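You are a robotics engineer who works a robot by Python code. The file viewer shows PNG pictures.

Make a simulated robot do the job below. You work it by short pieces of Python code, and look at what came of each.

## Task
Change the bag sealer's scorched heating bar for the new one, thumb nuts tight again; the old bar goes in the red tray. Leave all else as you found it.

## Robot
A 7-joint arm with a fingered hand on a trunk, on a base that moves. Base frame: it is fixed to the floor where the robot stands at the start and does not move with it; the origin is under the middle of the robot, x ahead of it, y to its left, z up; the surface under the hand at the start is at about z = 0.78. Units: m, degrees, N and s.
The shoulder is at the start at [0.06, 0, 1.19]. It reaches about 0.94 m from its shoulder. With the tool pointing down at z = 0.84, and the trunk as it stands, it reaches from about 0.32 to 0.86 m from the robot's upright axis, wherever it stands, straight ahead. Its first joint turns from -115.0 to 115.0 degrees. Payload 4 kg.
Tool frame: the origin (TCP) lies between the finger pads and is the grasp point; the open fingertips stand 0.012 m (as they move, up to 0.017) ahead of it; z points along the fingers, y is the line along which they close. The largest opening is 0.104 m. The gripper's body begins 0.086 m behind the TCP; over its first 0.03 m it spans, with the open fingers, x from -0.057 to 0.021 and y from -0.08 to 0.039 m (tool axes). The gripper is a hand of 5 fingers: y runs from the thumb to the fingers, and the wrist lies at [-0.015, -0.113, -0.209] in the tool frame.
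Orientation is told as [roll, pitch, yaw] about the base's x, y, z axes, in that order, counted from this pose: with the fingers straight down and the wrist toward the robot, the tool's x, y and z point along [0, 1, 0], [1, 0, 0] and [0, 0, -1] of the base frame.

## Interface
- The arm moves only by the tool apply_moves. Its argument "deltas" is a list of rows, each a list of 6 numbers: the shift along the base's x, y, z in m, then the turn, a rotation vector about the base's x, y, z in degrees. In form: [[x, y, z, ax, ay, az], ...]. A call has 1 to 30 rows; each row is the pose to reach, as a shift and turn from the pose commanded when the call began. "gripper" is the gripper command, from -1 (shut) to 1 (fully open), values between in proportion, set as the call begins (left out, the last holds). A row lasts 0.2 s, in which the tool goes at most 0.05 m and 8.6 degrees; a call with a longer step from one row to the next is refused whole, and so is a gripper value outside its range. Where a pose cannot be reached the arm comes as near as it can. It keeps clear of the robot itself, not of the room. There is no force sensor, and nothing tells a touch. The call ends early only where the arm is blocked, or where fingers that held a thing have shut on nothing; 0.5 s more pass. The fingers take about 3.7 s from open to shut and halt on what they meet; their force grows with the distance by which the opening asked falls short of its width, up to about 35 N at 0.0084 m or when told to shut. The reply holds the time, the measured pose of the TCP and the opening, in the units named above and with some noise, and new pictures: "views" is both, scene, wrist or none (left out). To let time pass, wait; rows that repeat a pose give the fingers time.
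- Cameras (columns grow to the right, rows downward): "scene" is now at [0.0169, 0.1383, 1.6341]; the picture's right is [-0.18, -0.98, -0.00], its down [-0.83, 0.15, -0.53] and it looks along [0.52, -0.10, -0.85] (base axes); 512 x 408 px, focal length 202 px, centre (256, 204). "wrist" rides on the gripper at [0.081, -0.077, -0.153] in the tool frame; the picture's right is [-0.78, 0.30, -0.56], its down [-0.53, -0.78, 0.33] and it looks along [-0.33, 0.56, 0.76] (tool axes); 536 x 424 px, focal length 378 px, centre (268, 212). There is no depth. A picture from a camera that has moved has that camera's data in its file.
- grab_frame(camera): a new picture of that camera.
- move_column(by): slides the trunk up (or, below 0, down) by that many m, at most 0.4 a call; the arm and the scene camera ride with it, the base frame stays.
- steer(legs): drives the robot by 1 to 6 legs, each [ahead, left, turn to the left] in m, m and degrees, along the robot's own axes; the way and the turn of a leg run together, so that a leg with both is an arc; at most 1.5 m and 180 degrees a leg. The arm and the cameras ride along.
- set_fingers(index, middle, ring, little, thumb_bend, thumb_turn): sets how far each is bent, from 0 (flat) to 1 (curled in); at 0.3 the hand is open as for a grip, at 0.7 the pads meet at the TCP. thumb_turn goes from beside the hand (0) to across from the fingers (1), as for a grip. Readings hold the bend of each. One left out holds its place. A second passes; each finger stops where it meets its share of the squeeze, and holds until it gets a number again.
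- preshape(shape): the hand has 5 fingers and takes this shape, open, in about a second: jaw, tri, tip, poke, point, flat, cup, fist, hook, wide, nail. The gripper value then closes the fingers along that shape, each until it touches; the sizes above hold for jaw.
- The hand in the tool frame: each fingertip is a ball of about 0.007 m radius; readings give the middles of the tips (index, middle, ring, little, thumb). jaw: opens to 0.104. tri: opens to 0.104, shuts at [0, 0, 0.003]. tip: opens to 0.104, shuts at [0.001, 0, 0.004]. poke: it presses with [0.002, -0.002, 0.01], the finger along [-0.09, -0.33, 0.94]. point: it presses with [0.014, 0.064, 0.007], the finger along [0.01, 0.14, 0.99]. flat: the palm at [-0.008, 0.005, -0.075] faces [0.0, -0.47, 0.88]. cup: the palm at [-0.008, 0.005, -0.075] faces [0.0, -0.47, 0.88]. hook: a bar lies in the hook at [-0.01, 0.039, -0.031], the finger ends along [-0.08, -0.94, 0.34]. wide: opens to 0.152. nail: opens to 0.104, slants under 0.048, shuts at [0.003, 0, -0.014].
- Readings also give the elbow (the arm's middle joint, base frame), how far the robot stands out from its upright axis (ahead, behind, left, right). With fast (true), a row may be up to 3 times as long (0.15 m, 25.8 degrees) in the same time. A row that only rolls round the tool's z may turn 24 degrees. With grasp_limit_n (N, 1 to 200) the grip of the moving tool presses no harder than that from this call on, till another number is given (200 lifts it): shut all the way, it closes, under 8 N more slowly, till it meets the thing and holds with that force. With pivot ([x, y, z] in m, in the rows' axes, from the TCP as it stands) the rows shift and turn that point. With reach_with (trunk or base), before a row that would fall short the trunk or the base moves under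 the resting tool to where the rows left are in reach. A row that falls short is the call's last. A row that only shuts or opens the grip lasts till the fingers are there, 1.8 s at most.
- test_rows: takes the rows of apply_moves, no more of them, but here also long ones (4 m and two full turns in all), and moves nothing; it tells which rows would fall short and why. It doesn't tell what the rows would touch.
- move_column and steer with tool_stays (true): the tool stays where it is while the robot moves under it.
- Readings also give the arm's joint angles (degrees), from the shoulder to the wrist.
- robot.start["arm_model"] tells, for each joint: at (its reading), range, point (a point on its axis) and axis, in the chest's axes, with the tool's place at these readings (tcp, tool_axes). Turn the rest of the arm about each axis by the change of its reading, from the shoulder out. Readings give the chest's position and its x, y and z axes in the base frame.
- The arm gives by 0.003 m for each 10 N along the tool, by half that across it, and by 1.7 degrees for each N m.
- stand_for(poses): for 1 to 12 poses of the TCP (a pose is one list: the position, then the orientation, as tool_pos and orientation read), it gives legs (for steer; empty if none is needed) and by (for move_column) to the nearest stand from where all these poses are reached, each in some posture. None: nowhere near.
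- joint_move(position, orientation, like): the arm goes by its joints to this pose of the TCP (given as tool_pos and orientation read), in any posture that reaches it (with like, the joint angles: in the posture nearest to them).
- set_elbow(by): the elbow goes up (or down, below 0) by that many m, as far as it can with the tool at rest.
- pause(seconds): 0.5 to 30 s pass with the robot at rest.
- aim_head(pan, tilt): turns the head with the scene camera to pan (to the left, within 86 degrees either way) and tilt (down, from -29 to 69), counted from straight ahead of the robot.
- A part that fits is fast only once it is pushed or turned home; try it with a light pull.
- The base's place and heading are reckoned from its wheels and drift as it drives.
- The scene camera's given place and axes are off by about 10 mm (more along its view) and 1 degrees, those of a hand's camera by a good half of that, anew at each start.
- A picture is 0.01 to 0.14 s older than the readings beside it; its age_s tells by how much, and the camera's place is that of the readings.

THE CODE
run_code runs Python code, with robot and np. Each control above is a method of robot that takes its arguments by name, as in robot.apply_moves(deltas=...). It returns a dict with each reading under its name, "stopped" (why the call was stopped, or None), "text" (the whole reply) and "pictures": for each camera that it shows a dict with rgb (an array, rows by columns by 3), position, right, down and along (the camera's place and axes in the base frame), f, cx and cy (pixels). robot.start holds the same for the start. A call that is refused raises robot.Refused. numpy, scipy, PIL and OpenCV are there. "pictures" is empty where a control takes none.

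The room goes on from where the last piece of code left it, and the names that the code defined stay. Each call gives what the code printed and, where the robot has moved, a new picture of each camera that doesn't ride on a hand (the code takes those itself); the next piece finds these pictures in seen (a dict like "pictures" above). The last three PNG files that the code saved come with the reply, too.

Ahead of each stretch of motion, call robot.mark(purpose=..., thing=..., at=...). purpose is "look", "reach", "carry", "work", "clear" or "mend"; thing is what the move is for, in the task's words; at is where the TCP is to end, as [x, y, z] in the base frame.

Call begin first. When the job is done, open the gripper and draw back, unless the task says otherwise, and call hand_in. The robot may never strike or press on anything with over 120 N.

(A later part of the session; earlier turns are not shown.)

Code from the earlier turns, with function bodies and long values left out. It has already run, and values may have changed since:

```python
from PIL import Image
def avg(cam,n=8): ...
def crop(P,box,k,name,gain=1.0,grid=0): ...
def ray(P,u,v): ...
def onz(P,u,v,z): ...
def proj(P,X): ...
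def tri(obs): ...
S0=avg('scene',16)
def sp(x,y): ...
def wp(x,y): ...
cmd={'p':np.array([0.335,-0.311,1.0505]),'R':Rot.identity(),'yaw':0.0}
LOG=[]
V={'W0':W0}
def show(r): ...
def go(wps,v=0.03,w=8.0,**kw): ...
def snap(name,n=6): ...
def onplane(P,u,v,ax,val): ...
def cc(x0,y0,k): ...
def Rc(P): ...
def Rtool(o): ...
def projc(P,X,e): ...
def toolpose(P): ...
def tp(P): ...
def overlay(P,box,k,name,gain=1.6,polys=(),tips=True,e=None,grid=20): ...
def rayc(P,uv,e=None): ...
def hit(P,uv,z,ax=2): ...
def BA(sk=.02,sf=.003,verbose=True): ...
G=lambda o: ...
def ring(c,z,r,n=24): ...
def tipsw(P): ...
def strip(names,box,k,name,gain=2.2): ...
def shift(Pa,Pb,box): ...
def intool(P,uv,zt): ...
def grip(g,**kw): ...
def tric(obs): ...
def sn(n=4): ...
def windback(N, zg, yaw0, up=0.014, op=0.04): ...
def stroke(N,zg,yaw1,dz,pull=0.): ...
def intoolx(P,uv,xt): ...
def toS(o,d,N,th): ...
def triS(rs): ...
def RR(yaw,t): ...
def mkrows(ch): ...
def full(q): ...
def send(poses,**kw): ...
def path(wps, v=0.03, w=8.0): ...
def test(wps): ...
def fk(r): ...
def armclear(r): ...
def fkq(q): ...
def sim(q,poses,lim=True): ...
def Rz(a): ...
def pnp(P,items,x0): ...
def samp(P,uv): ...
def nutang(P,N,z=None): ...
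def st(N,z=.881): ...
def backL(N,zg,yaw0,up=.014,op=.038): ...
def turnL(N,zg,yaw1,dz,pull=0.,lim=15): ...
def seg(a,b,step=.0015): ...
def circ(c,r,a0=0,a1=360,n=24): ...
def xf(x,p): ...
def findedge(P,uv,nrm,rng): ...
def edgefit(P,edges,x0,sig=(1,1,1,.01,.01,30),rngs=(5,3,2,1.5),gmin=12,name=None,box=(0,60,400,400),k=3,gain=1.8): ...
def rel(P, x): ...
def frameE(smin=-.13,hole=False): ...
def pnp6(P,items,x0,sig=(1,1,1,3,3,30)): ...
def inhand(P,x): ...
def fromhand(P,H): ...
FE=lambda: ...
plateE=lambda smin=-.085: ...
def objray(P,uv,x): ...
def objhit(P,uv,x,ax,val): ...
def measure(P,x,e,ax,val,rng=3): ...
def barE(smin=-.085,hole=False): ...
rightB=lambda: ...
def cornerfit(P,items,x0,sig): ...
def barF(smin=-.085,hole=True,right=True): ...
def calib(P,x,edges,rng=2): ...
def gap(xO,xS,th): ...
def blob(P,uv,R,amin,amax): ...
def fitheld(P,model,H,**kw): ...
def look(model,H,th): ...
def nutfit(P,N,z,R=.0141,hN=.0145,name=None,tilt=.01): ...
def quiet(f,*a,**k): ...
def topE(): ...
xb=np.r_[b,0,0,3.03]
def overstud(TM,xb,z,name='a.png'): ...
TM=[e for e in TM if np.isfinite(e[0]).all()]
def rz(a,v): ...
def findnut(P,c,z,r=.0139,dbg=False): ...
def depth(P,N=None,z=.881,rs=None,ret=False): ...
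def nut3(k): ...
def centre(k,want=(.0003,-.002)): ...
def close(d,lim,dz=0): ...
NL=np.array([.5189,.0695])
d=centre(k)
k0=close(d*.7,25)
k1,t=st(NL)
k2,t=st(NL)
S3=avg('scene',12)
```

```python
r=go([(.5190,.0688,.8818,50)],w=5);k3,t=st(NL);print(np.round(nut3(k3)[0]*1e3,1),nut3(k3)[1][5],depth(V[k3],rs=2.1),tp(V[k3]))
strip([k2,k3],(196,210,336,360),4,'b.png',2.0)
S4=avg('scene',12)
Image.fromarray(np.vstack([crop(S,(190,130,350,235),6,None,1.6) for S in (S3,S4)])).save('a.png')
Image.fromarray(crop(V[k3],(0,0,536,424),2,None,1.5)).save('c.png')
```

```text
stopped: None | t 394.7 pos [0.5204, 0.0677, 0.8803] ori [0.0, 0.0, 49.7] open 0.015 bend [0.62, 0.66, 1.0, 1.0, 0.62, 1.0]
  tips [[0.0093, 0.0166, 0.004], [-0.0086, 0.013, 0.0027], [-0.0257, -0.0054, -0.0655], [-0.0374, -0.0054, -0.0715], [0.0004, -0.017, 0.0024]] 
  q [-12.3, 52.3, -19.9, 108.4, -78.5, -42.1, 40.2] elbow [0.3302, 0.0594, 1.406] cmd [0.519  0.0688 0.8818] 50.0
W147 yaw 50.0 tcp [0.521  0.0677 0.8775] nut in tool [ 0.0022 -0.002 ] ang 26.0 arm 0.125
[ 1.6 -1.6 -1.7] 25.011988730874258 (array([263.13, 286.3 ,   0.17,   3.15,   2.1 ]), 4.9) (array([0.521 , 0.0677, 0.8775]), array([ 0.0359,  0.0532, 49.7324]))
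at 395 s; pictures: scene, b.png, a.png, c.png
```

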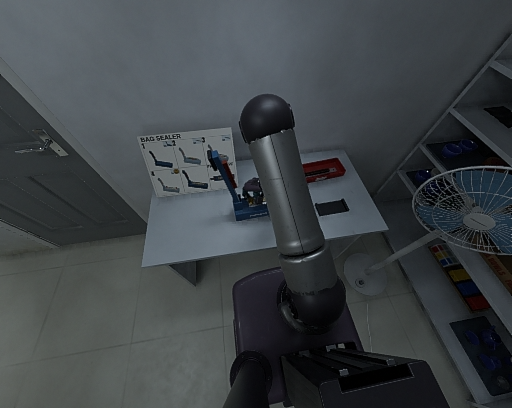

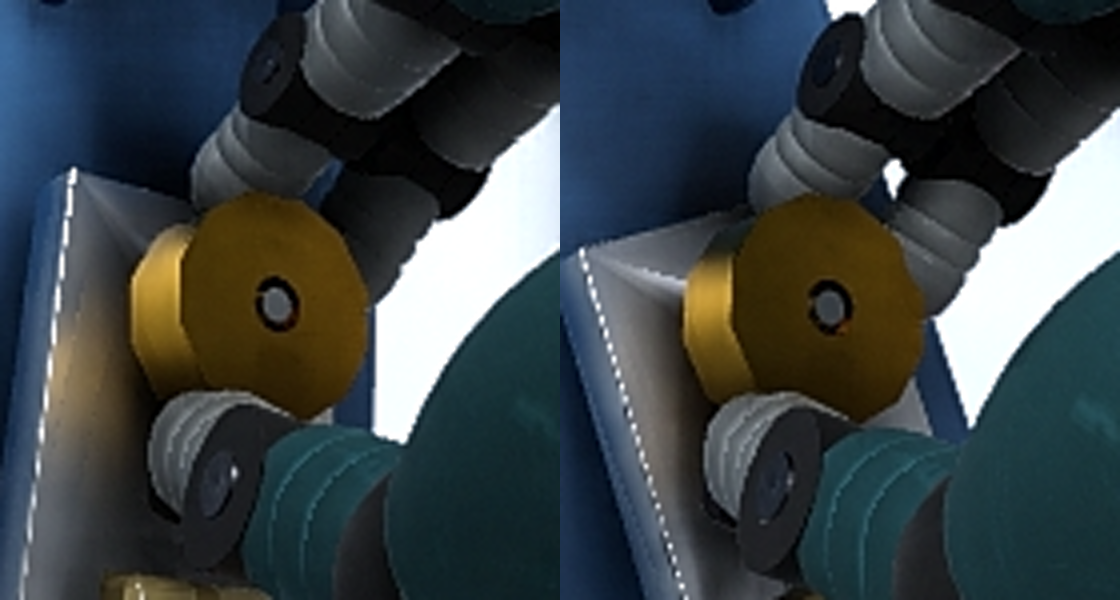

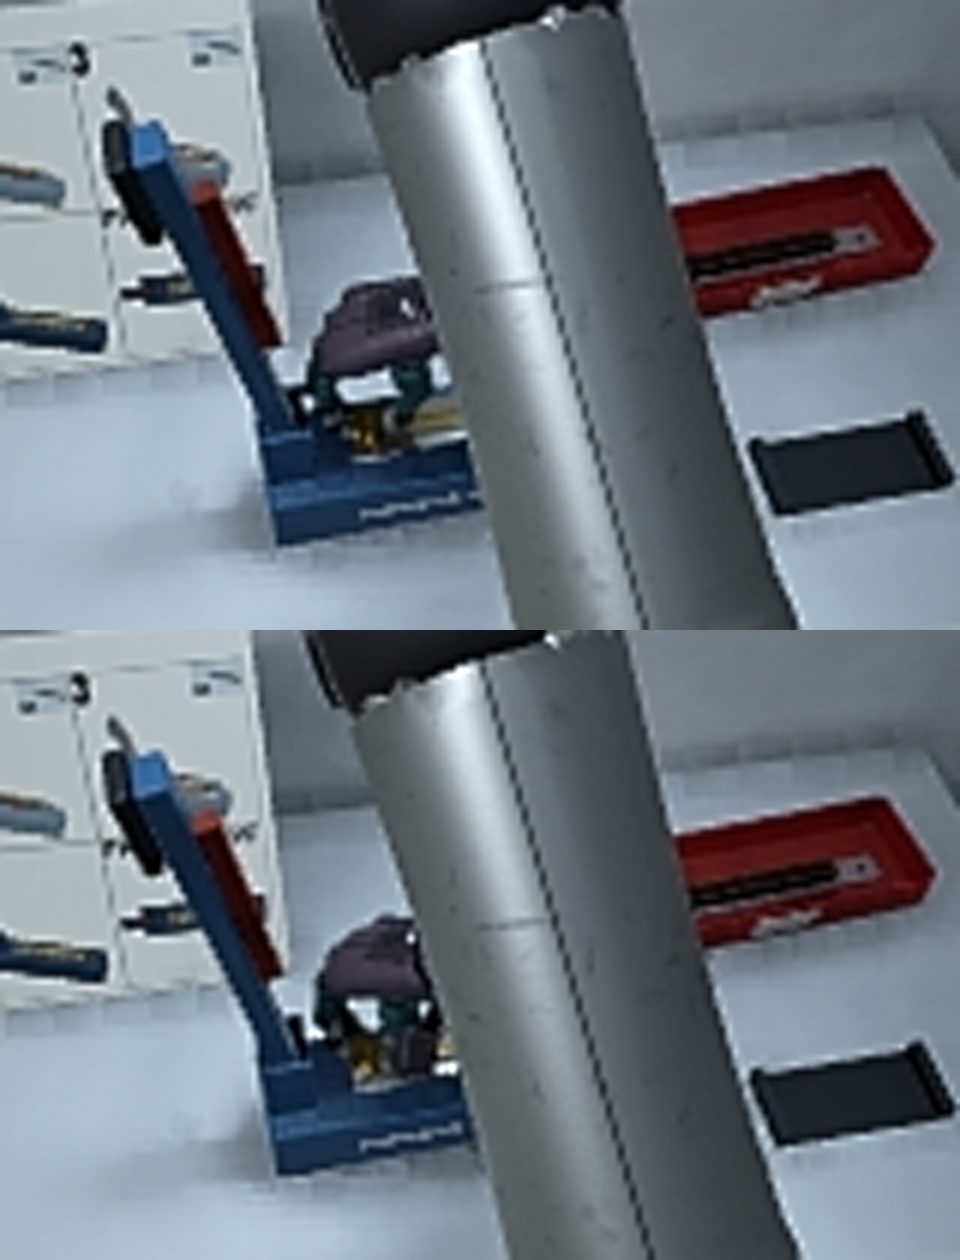

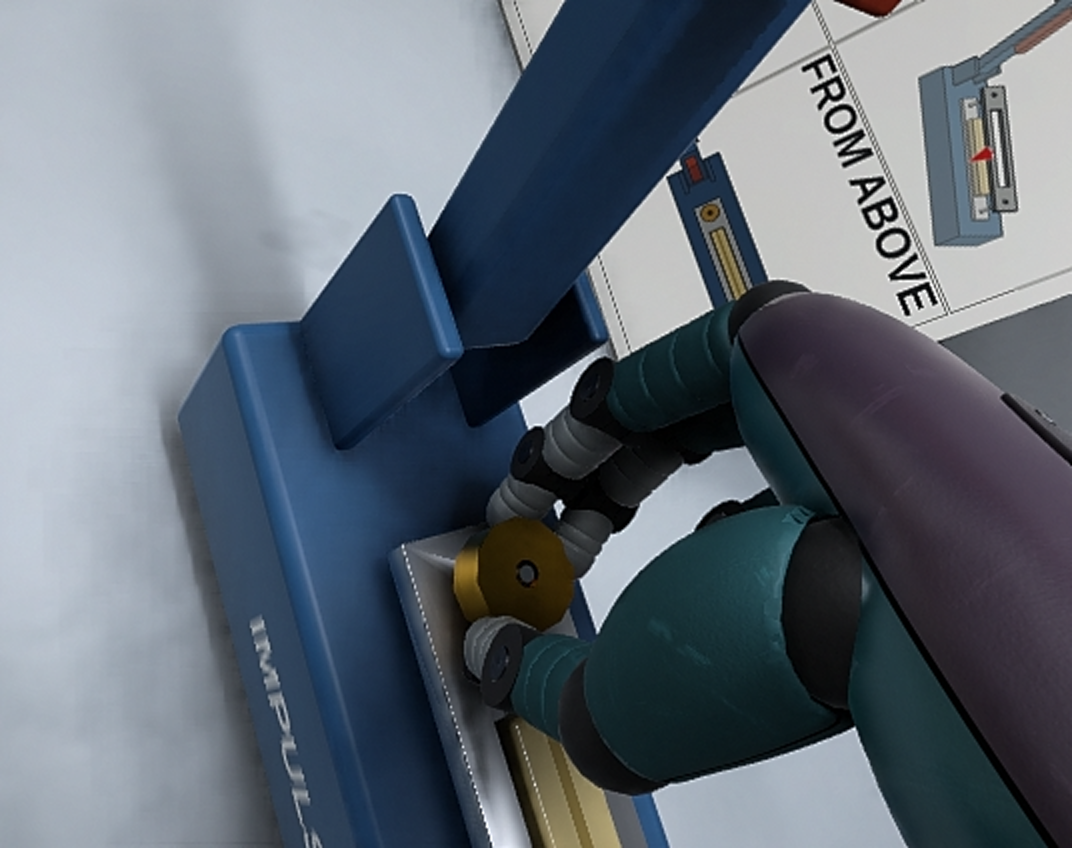

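```python
r=go([(.5188,.0682,.8818,10)],w=5);k4,t=st(NL);print(np.round(nut3(k4)[0]*1e3,1),nut3(k4)[1][5],depth(V[k4],rs=2.1),tp(V[k4]))
strip([k3,k4],(196,210,336,360),4,'b.png',2.0)
Image.fromarray(crop(V[k4],(0,0,536,424),2,None,1.5)).save('c.png')
```

```text
stopped: None | t 396.9 pos [0.5192, 0.0668, 0.8795] ori [0.0, 0.0, 10.1] open 0.0148 bend [0.63, 0.65, 1.0, 1.0, 0.62, 1.0]
  tips [[0.0093, 0.0166, 0.004], [-0.0097, 0.0141, 0.0029], [-0.0257, -0.0054, -0.0655], [-0.0374, -0.0054, -0.0715], [-0.001, -0.0177, 0.0031]] 
  q [-25.4, 50.5, -22.7, 117.4, -30.8, -27.2, 38.9] elbow [0.304, 0.1156, 1.4106] cmd [0.5188 0.0682 0.8818] 10.0
W148 yaw 10.0 tcp [0.5183 0.0678 0.8799] nut in tool [ 0.0011 -0.0017] ang 21.0 arm 0.106
[ 0.7 -1.4 -1.4] 21.18232874431874 (array([264.89, 286.84,   0.3 ,   3.21,   2.1 ]), 4.9) (array([0.5183, 0.0678, 0.8799]), array([-0.0069,  0.1429, 10.0545]))
at 397 s; pictures: scene, b.png, c.png
```

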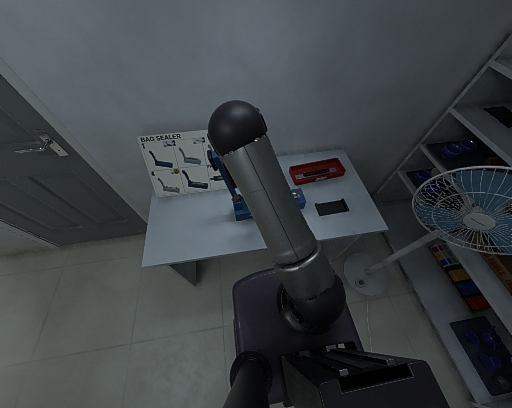

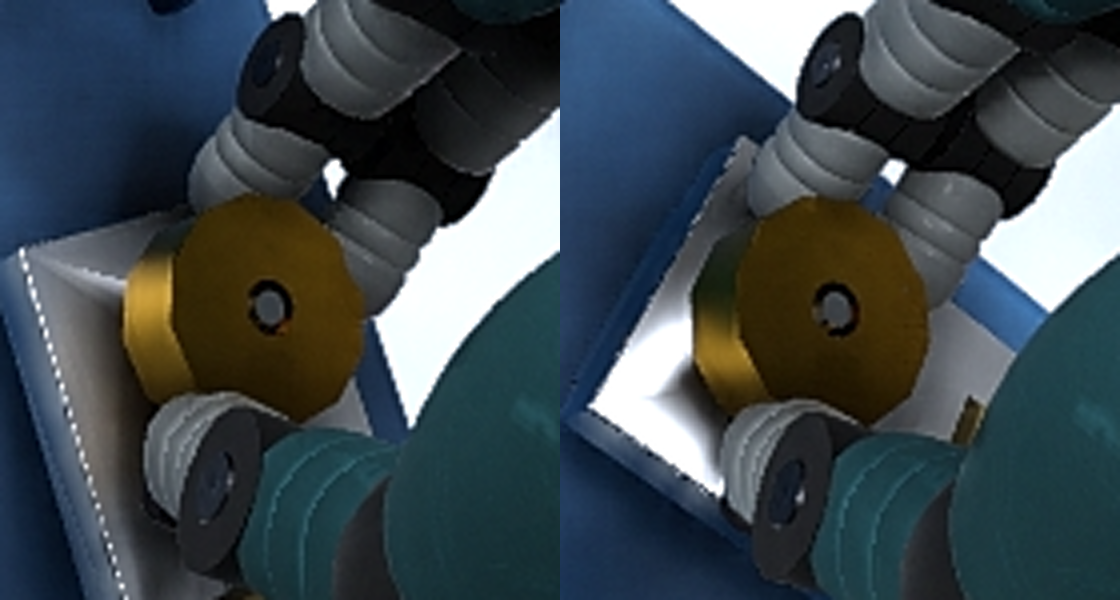

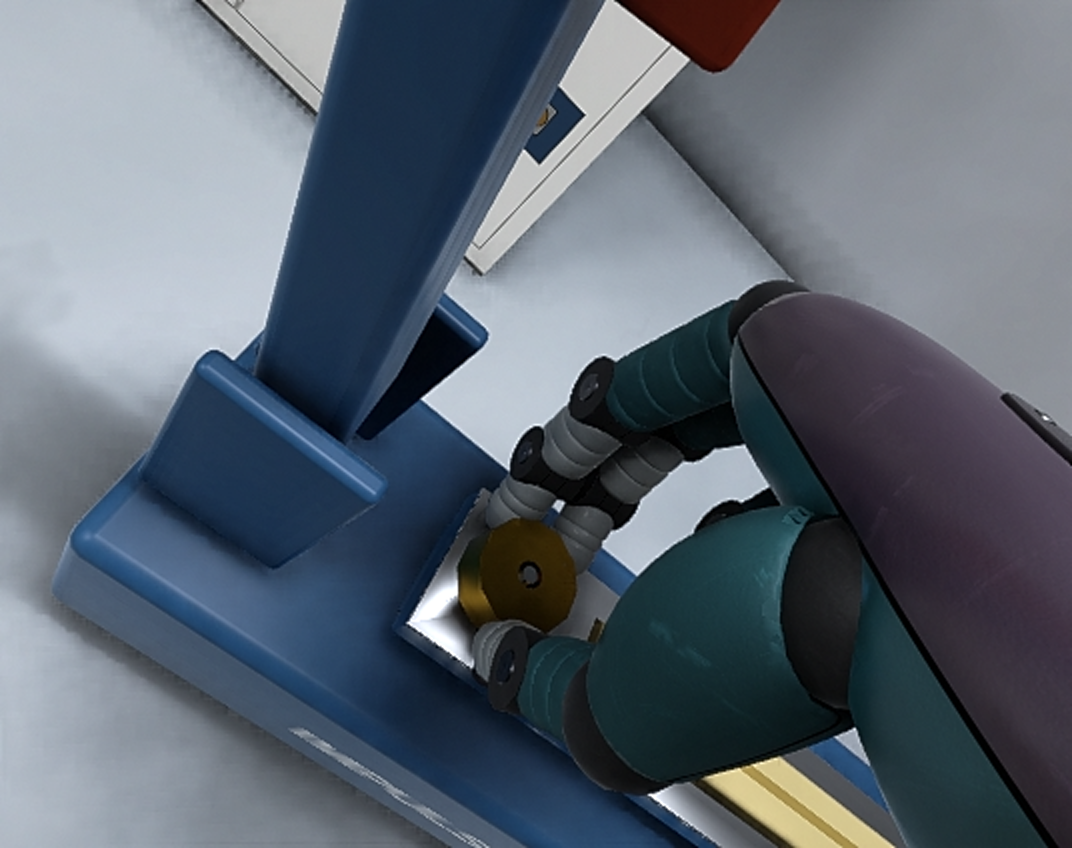

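```python
r=go([(.5187,.0682,.8816,-8)],w=4.5);k5,t=st(NL);print(np.round(nut3(k5)[0]*1e3,1),nut3(k5)[1][5],depth(V[k5],rs=2.1),tp(V[k5]))
strip([k4,k5],(196,210,336,360),4,'b.png',2.0)
Image.fromarray(np.hstack([crop(V[k],(0,0,536,424),1,None,1.5) for k in ['W142',k5]])).save('a.png')
```

```text
stopped: None | t 398.2 pos [0.5187, 0.067, 0.8793] ori [-0.2, 0.1, -8.2] open 0.0149 bend [0.63, 0.65, 1.0, 1.0, 0.62, 1.0]
  tips [[0.0093, 0.0166, 0.004], [-0.0106, 0.0143, 0.0029], [-0.0257, -0.0054, -0.0655], [-0.0374, -0.0054, -0.0715], [-0.001, -0.0177, 0.0031]] 
  q [-36.5, 52.5, -28.7, 117.4, -10.0, -19.1, 43.3] elbow [0.2827, 0.1629, 1.4031] cmd [0.5187 0.0682 0.8816] -8.0
W149 yaw -8.0 tcp [0.5188 0.0681 0.8783] nut in tool [ 0.001  -0.0018] ang 1.0 arm 0.093
[ 0.7 -1.6 -1.8] 0.83822842110418 (array([265.21, 286.79,   0.35,   3.07,   2.1 ]), 3.9) (array([0.5188, 0.0681, 0.8783]), array([-0.131 ,  0.2462, -8.1742]))
at 398 s; pictures: scene, b.png, a.png
```

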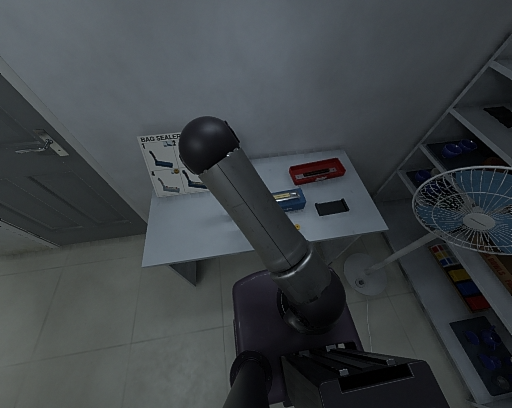

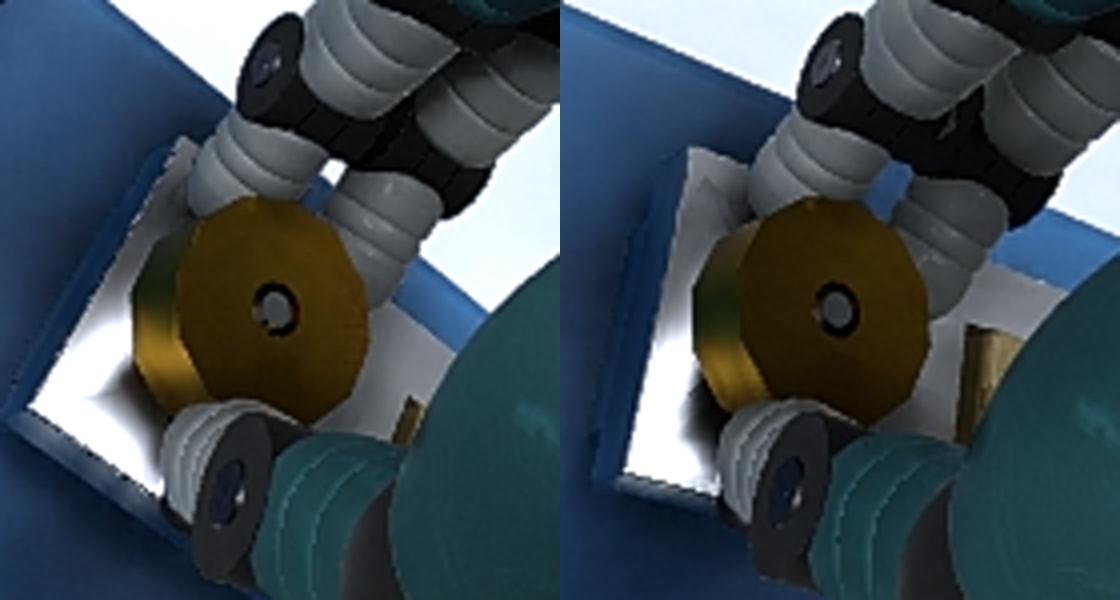

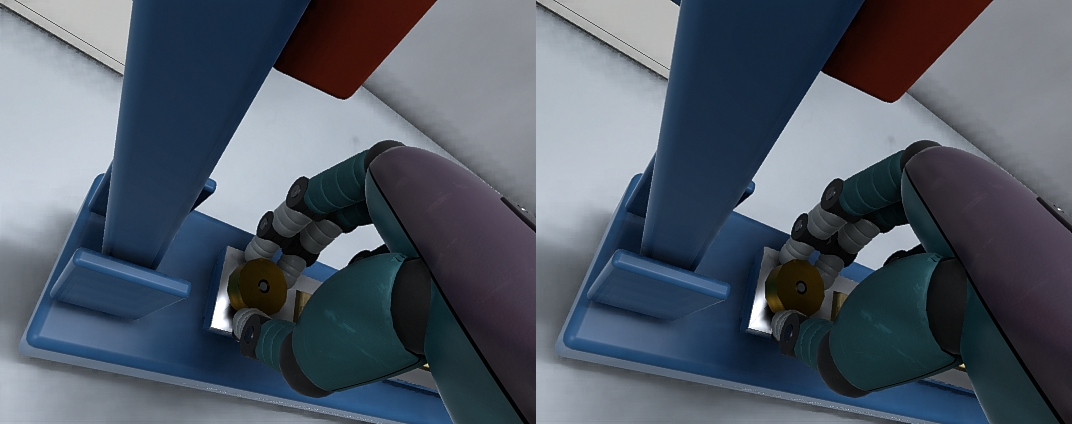

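```python
NL=np.array([.5192,.0691]);zg=.8812
k=backL(NL,zg,158,up=.015);print(depth(V[k],rs=2.1));d=centre(k)
xs_=quiet(edgefit,V[k],TM,xb,sig=(1,1,1,.01,.01,1),rngs=(5,3,2,1.5),gmin=6);print(xs_,nut3(k)[1])
strip(['W143',k],(216,230,316,340),6,'b.png',1.6)
```

```text
W150 yaw 158.0 tcp [0.5185 0.0688 0.8791] nut in tool [ 0.0003 -0.0011] ang 0.0 arm 0.094
(array([265.98, 287.35,  -0.14,   3.23,   2.1 ]), 7.2)
  nut3 [ 0.1 -1.4 -1.8] shift [-0.5  0.5 -0. ]
[ 0.5195  0.0676  0.8665 -0.     -0.0016  3.0039] [0.5197 0.0682 0.8809 0.     0.0001 0.175 ]
at 403 s; pictures: scene, b.png
```

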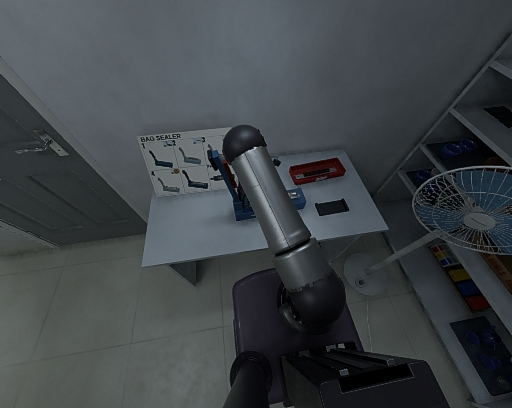

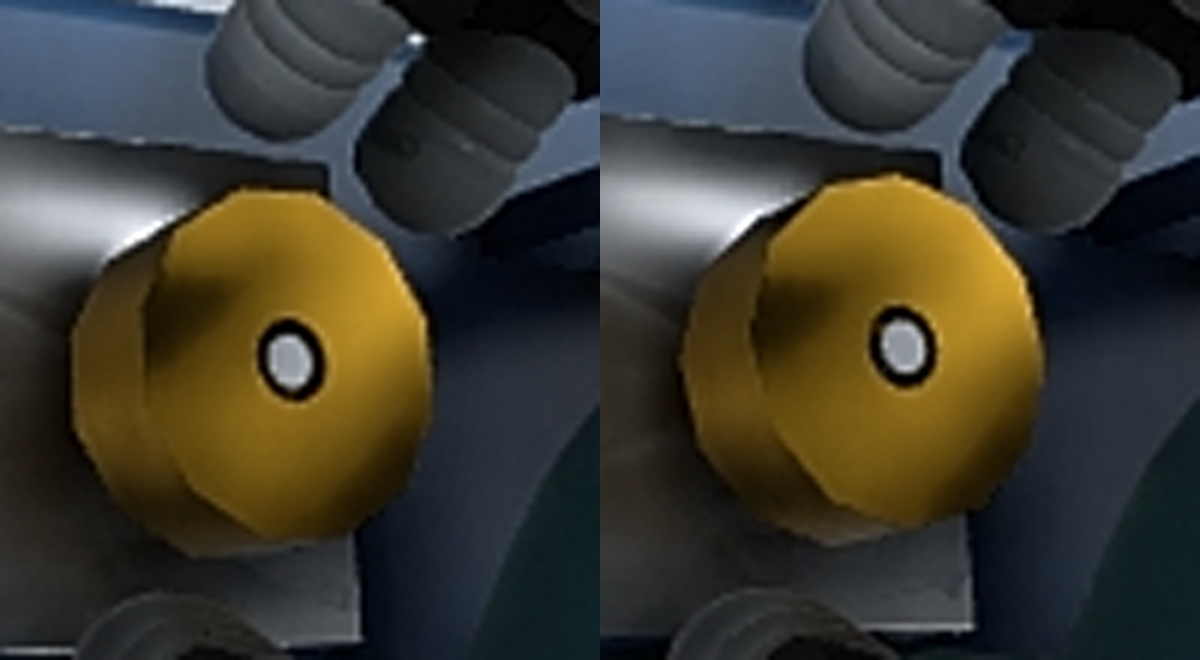

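```python
k0=close(d*.7,25)
r=go([(.5189,.0692,.8812,118)],w=5);k1,t=st(NL);print(np.round(nut3(k1)[0]*1e3,1),nut3(k0)[1][5],nut3(k1)[1][5],depth(V[k1],rs=2.1),tp(V[k1]))
strip([k0,k1],(196,210,336,360),4,'b.png',2.0)
S5=avg('scene',12)
Image.fromarray(np.vstack([crop(S,(190,130,350,235),6,None,1.6) for S in (S4,S5)])).save('a.png')
```

```text
W151 yaw 158.0 tcp [0.5184 0.0682 0.879 ] nut in tool [-0.0007 -0.0008] ang 3.0 arm 0.094
  grip 0.0167 [-0.7 -1.4 -2.1]
stopped: None | t 407.2 pos [0.5168, 0.0645, 0.8799] ori [-1.4, -1.4, 120.3] open 0.0124 bend [0.66, 0.6, 1.0, 1.0, 0.63, 1.0]
  tips [[0.0098, 0.0121, 0.0035], [-0.0064, 0.0192, 0.0052], [-0.0248, -0.0053, -0.0657], [-0.0367, -0.006, -0.07], [-0.0066, -0.015, 0.0023]] 
  q [-12.4, 63.9, -24.5, 80.6, -124.1, -76.2, 22.4] elbow [0.3677, 0.0661, 1.3436] cmd [0.5189 0.0692 0.8812] 118.0
W152 yaw 118.0 tcp [0.5165 0.0651 0.8803] nut in tool [-0.0041  0.    ] ang 23.0 arm 0.131
[-5.   0.4 -1. ] 2.5592903305844095 26.79883238192374 (array([274.43, 289.07,  -0.03,   3.27,   2.1 ]), 3.0) (array([0.5165, 0.0651, 0.8803]), array([ -1.5091,  -1.3689, 120.3552]))
at 407 s; pictures: scene, b.png, a.png
```

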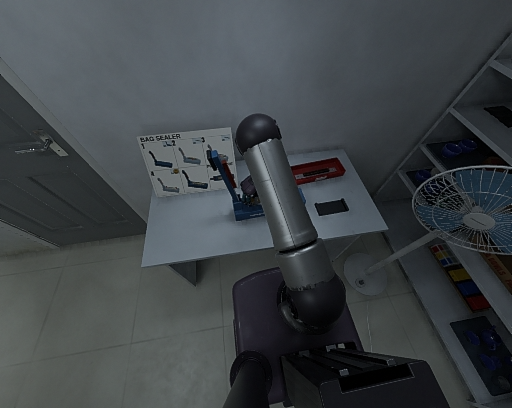

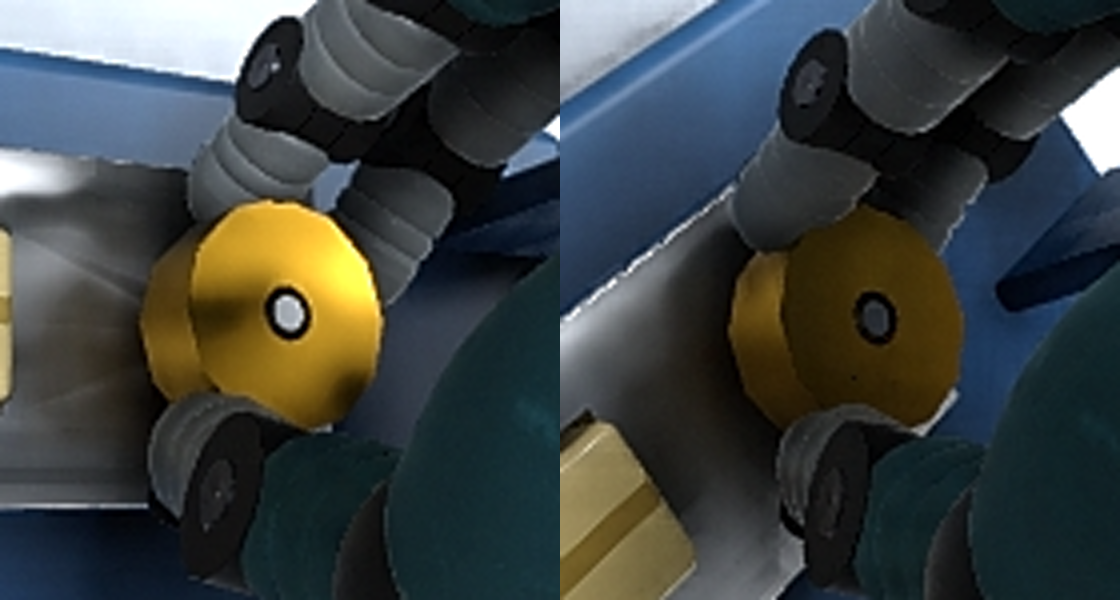

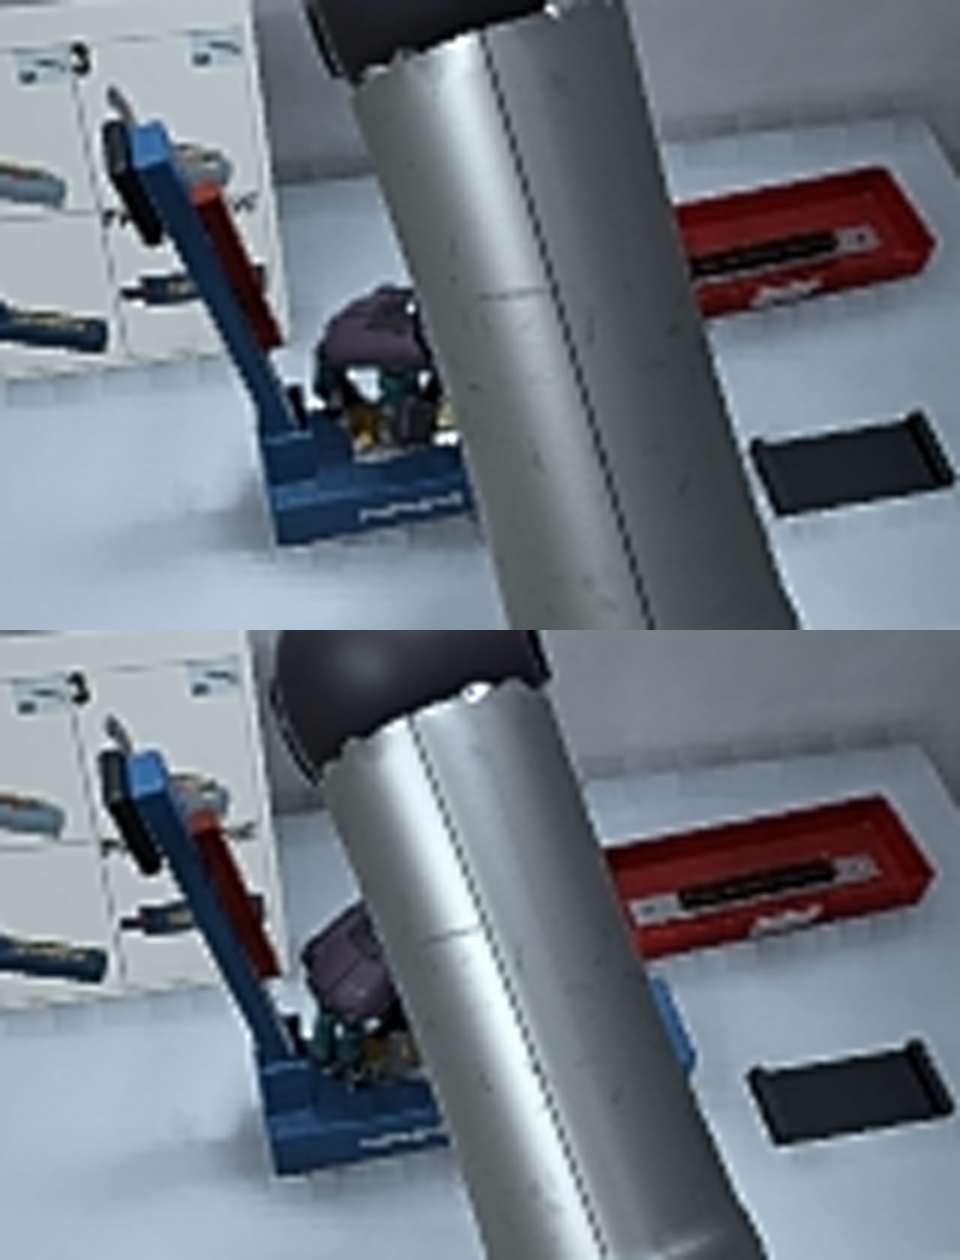

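```python
Image.fromarray(crop(V[k1],(0,0,536,424),2,None,1.8)).save('c.png')
Image.fromarray(crop(S5,(220,170,290,225),16,None,2)).save('a.png')
xs_=edgefit(V[k1],TM,xb,sig=(1,1,1,.01,.01,3),rngs=(5,3,2,1.5),gmin=6);print(xs_)
P=V[k1];p=toolpose(P)[0];print(nutfit(P,p,p[2]+.001,hN=.011,name='b.png'))
```

```text
fit [0.5189 0.0661 0.8695 0.     0.0008 3.0658] | edges [(26, -0.1, 0.08), (25, 0.3, 0.22), (15, -0.1, 0.1), (14, -0.2, 0.1), (17, 0.1, 0.25)]
[0.5189 0.0661 0.8695 0.     0.0008 3.0658]
fit [ 0.5206  0.0679  0.8814 -0.0001  0.0001 26.7988] | edges [(5, 0.02, 0.16), (5, -0.08, 0.05), (5, 0.01, 0.16), (5, 0.01, 0.12), (2, 0.79, 0.0), (4, -0.02, 0.13), (3, 0.08, 0.48), (5, -0.03, 0.13), (5, 0.08, 0.11), (5, -0.13, 0.07), (5, 0.07, 0.11), (5, 0.11, 0.07), (16, -0.14, 0.14)]
[ 0.5206  0.0679  0.8814 -0.0001  0.0001 26.7988]
at 407 s; pictures: c.png, a.png, b.png
```

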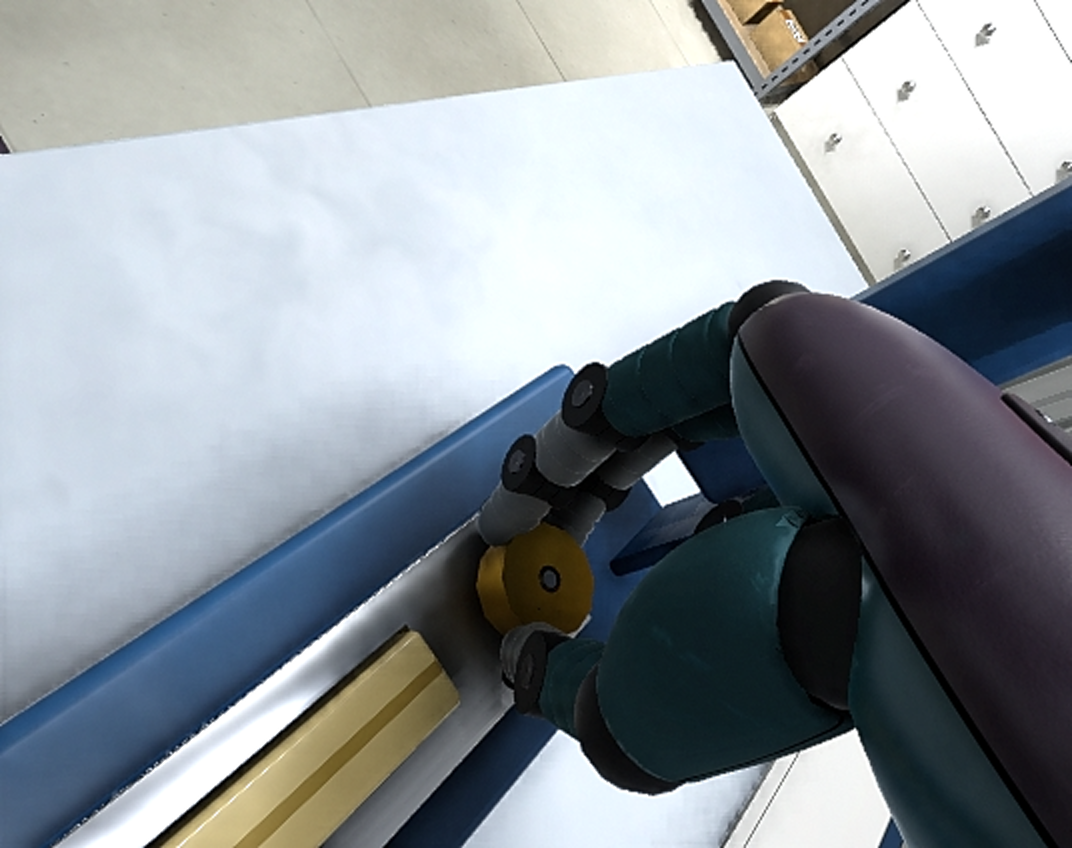

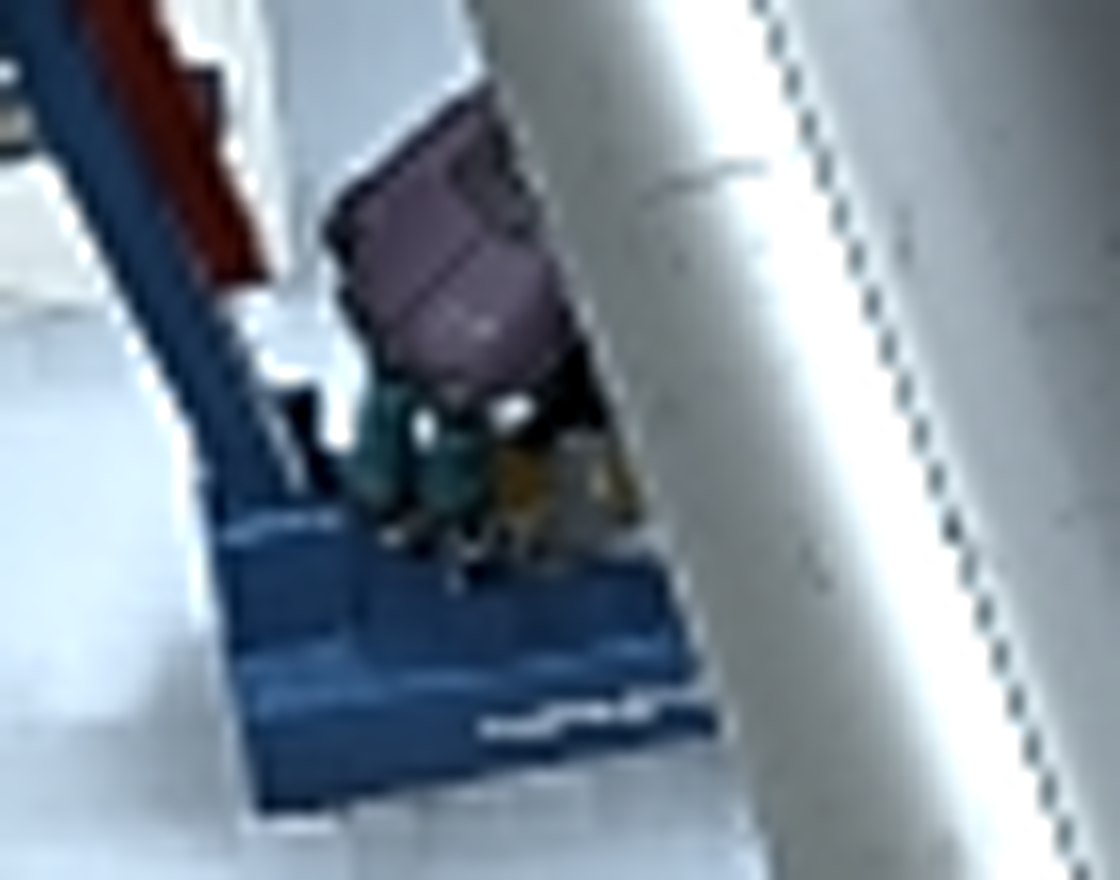

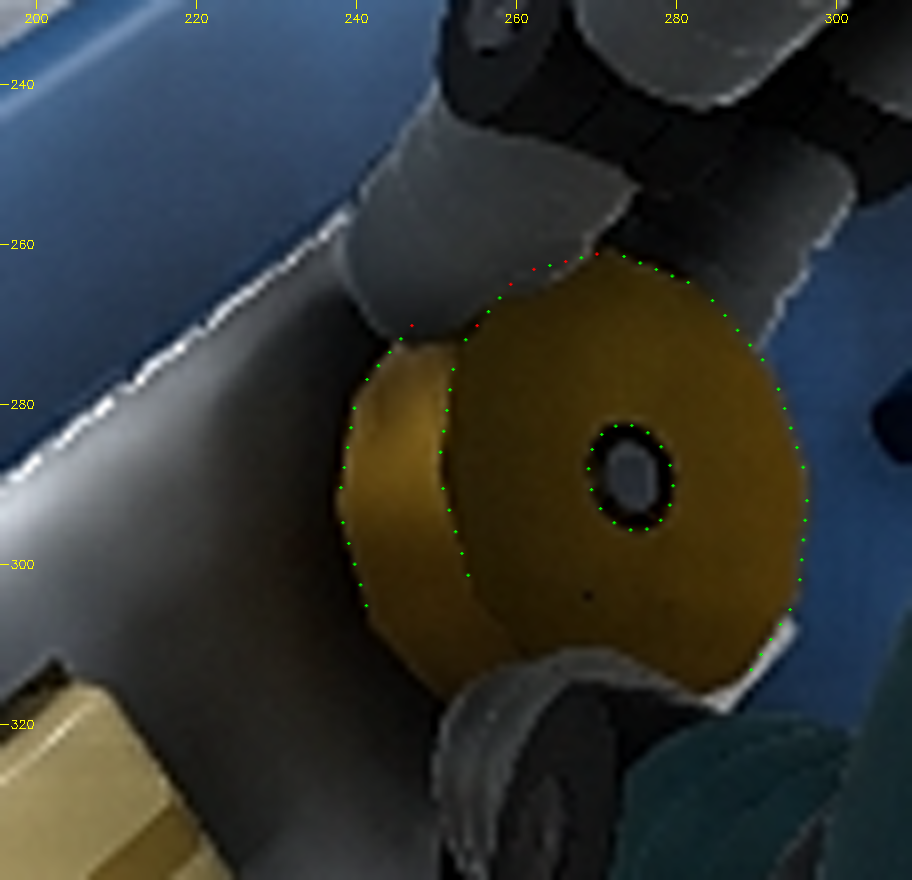

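```python
p=cmd['p'].copy();ty=rz(118,(1,0));NL=np.array([.5186,.0686]);zg=.8812;M=(NL[0]+.002,NL[1]-.016)
ps=[(*(p[:2]-ty*.0012*i),p[2]+.0003*i,119) for i in (1,2,3,4)]
ps+=[(*(p[:2]-ty*.005),zg+.007,119),(*(p[:2]-ty*.007),zg+.014,117),(*M,zg+.017,109),(*M,zg+.017,91),(*M,zg+.017,73),(*M,zg+.017,56),((M[0]+NL[0])/2,(M[1]+NL[1])/2,zg+.016,48),(*NL,zg+.015,40),(*NL,zg+.010,40),(*NL,zg+.004,40),(*NL,zg,40)]
r=send(ps,gripper=G(.034));show(r)
k,t=st(NL);print(depth(V[k],rs=2.1),nut3(k)[1]);d=centre(k)
Image.fromarray(crop(V[k],(0,0,536,424),2,None,1.8)).save('c.png')
```

```text
stopped: None | t 410.8 pos [0.5189, 0.0689, 0.881] ori [0.2, 0.1, 40.3] open 0.0354 bend [0.57, 0.57, 0.95, 0.96, 0.57, 1.0]
  tips [[0.0074, 0.0242, 0.0042], [-0.0092, 0.0239, 0.0042], [-0.0252, -0.0073, -0.054], [-0.0365, -0.0094, -0.0624], [0.0011, -0.0247, 0.0031]] 
  q [-16.4, 51.7, -22.2, 111.6, -68.0, -39.6, 41.2] elbow [0.3215, 0.0775, 1.4073] cmd [0.5186 0.0686 0.8812] 40.0
W153 yaw 40.0 tcp [0.5174 0.07   0.8799] nut in tool [-0.0004 -0.0027] ang 28.0 arm 0.121
(array([267.08, 290.12,   0.26,   3.19,   2.1 ]), 4.6) [ 0.5169  0.0676  0.8805  0.0001  0.     28.7839]
  nut3 [-1.4 -1.9 -0.6] shift [ 1.2 -1.3 -0. ]
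at 411 s; pictures: scene, c.png
```

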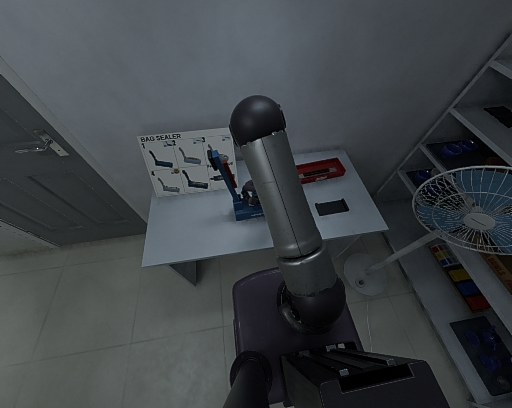

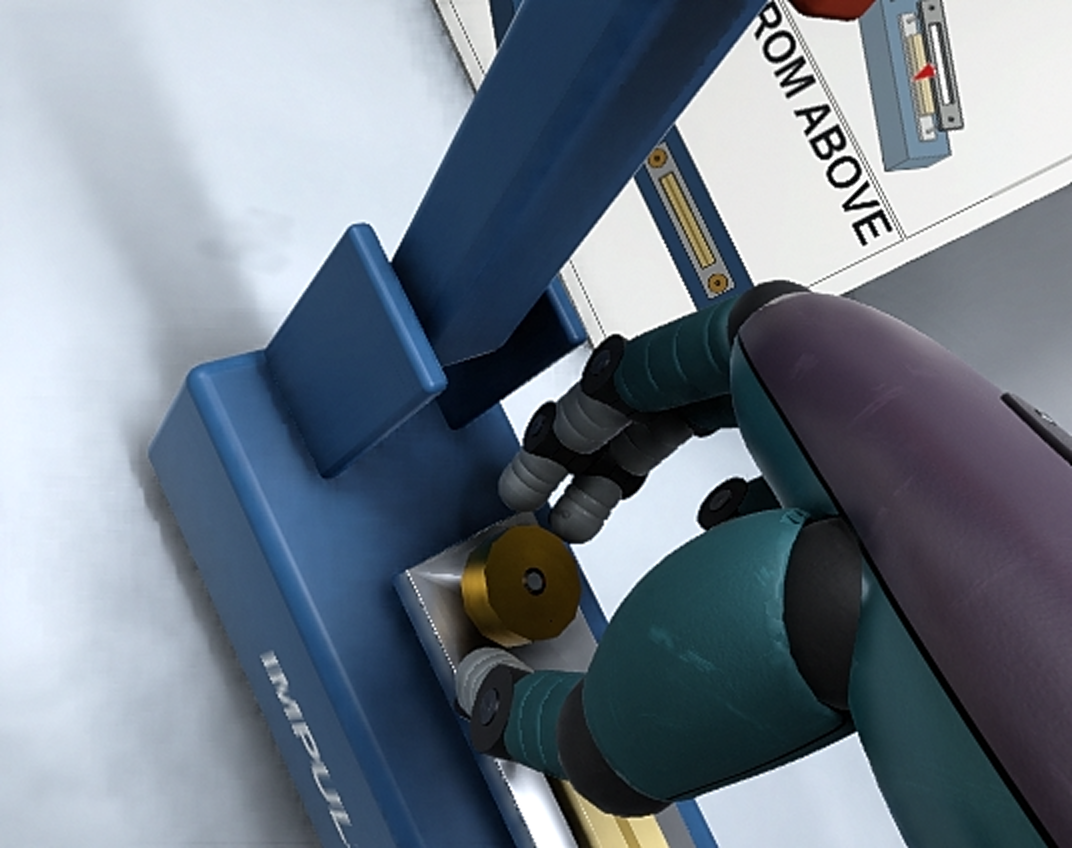

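```python
k0=close(d*.9,25,dz=-.0007)
r=go([(.5188,.0678,.8806,-5)],w=5);k1,t=st(NL);print(np.round(nut3(k1)[0]*1e3,1),nut3(k0)[1][5],nut3(k1)[1][5],depth(V[k1],rs=2.1),tp(V[k1]))
show(V[k0]['read'])
strip([k0,k1],(196,210,336,360),4,'b.png',2.0)
Image.fromarray(np.hstack([crop(V[k],(0,0,536,424),1,None,1.5) for k in ['W149',k1]])).save('a.png')
```

```text
W154 yaw 40.0 tcp [0.5175 0.069  0.8788] nut in tool [ 0.0008 -0.0015] ang 29.0 arm 0.122
  grip 0.0193 [ 0.5 -1.6 -1.8]
stopped: None | t 414.7 pos [0.5193, 0.0679, 0.8785] ori [0.3, 0.2, -4.6] open 0.0173 bend [0.64, 0.64, 1.0, 1.0, 0.62, 1.0]
  tips [[0.0087, 0.0163, 0.0032], [-0.0088, 0.0161, 0.0039], [-0.0245, -0.0042, -0.0658], [-0.0368, -0.006, -0.0719], [-0.0028, -0.0171, 0.0018]] 
  q [-35.1, 52.3, -28.5, 117.7, -16.2, -21.4, 45.2] elbow [0.2869, 0.1607, 1.4102] cmd [0.5188 0.0678 0.8806] -5.0
W155 yaw -5.0 tcp [0.5187 0.069  0.8792] nut in tool [ 0.0005 -0.0019] ang 18.0 arm 0.097
[ 0.4 -1.7 -1.8] 28.423233410821073 18.53385797608912 (array([265.97, 287.23,   0.32,   3.08,   2.1 ]), 6.3) (array([0.5187, 0.069 , 0.8792]), array([ 0.2309,  0.1525, -4.6656]))
stopped: None | t 412.3 pos [0.5205, 0.068, 0.88] ori [0.2, 0.1, 40.4] open 0.0193 bend [0.63, 0.64, 0.99, 1.0, 0.62, 1.0]
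  tips [[0.0083, 0.0176, 0.0044], [-0.0088, 0.0154, 0.0034], [-0.0251, -0.0073, -0.0601], [-0.0349, -0.0078, -0.0664], [-0.0014, -0.0192, 0.0038]] 
  q [-16.1, 52.0, -22.2, 111.3, -68.3, -39.8, 41.3] elbow [0.3271, 0.0756, 1.4049] cmd [0.5188 0.0678 0.8806] -5.0
at 415 s; pictures: scene, b.png, a.png
```

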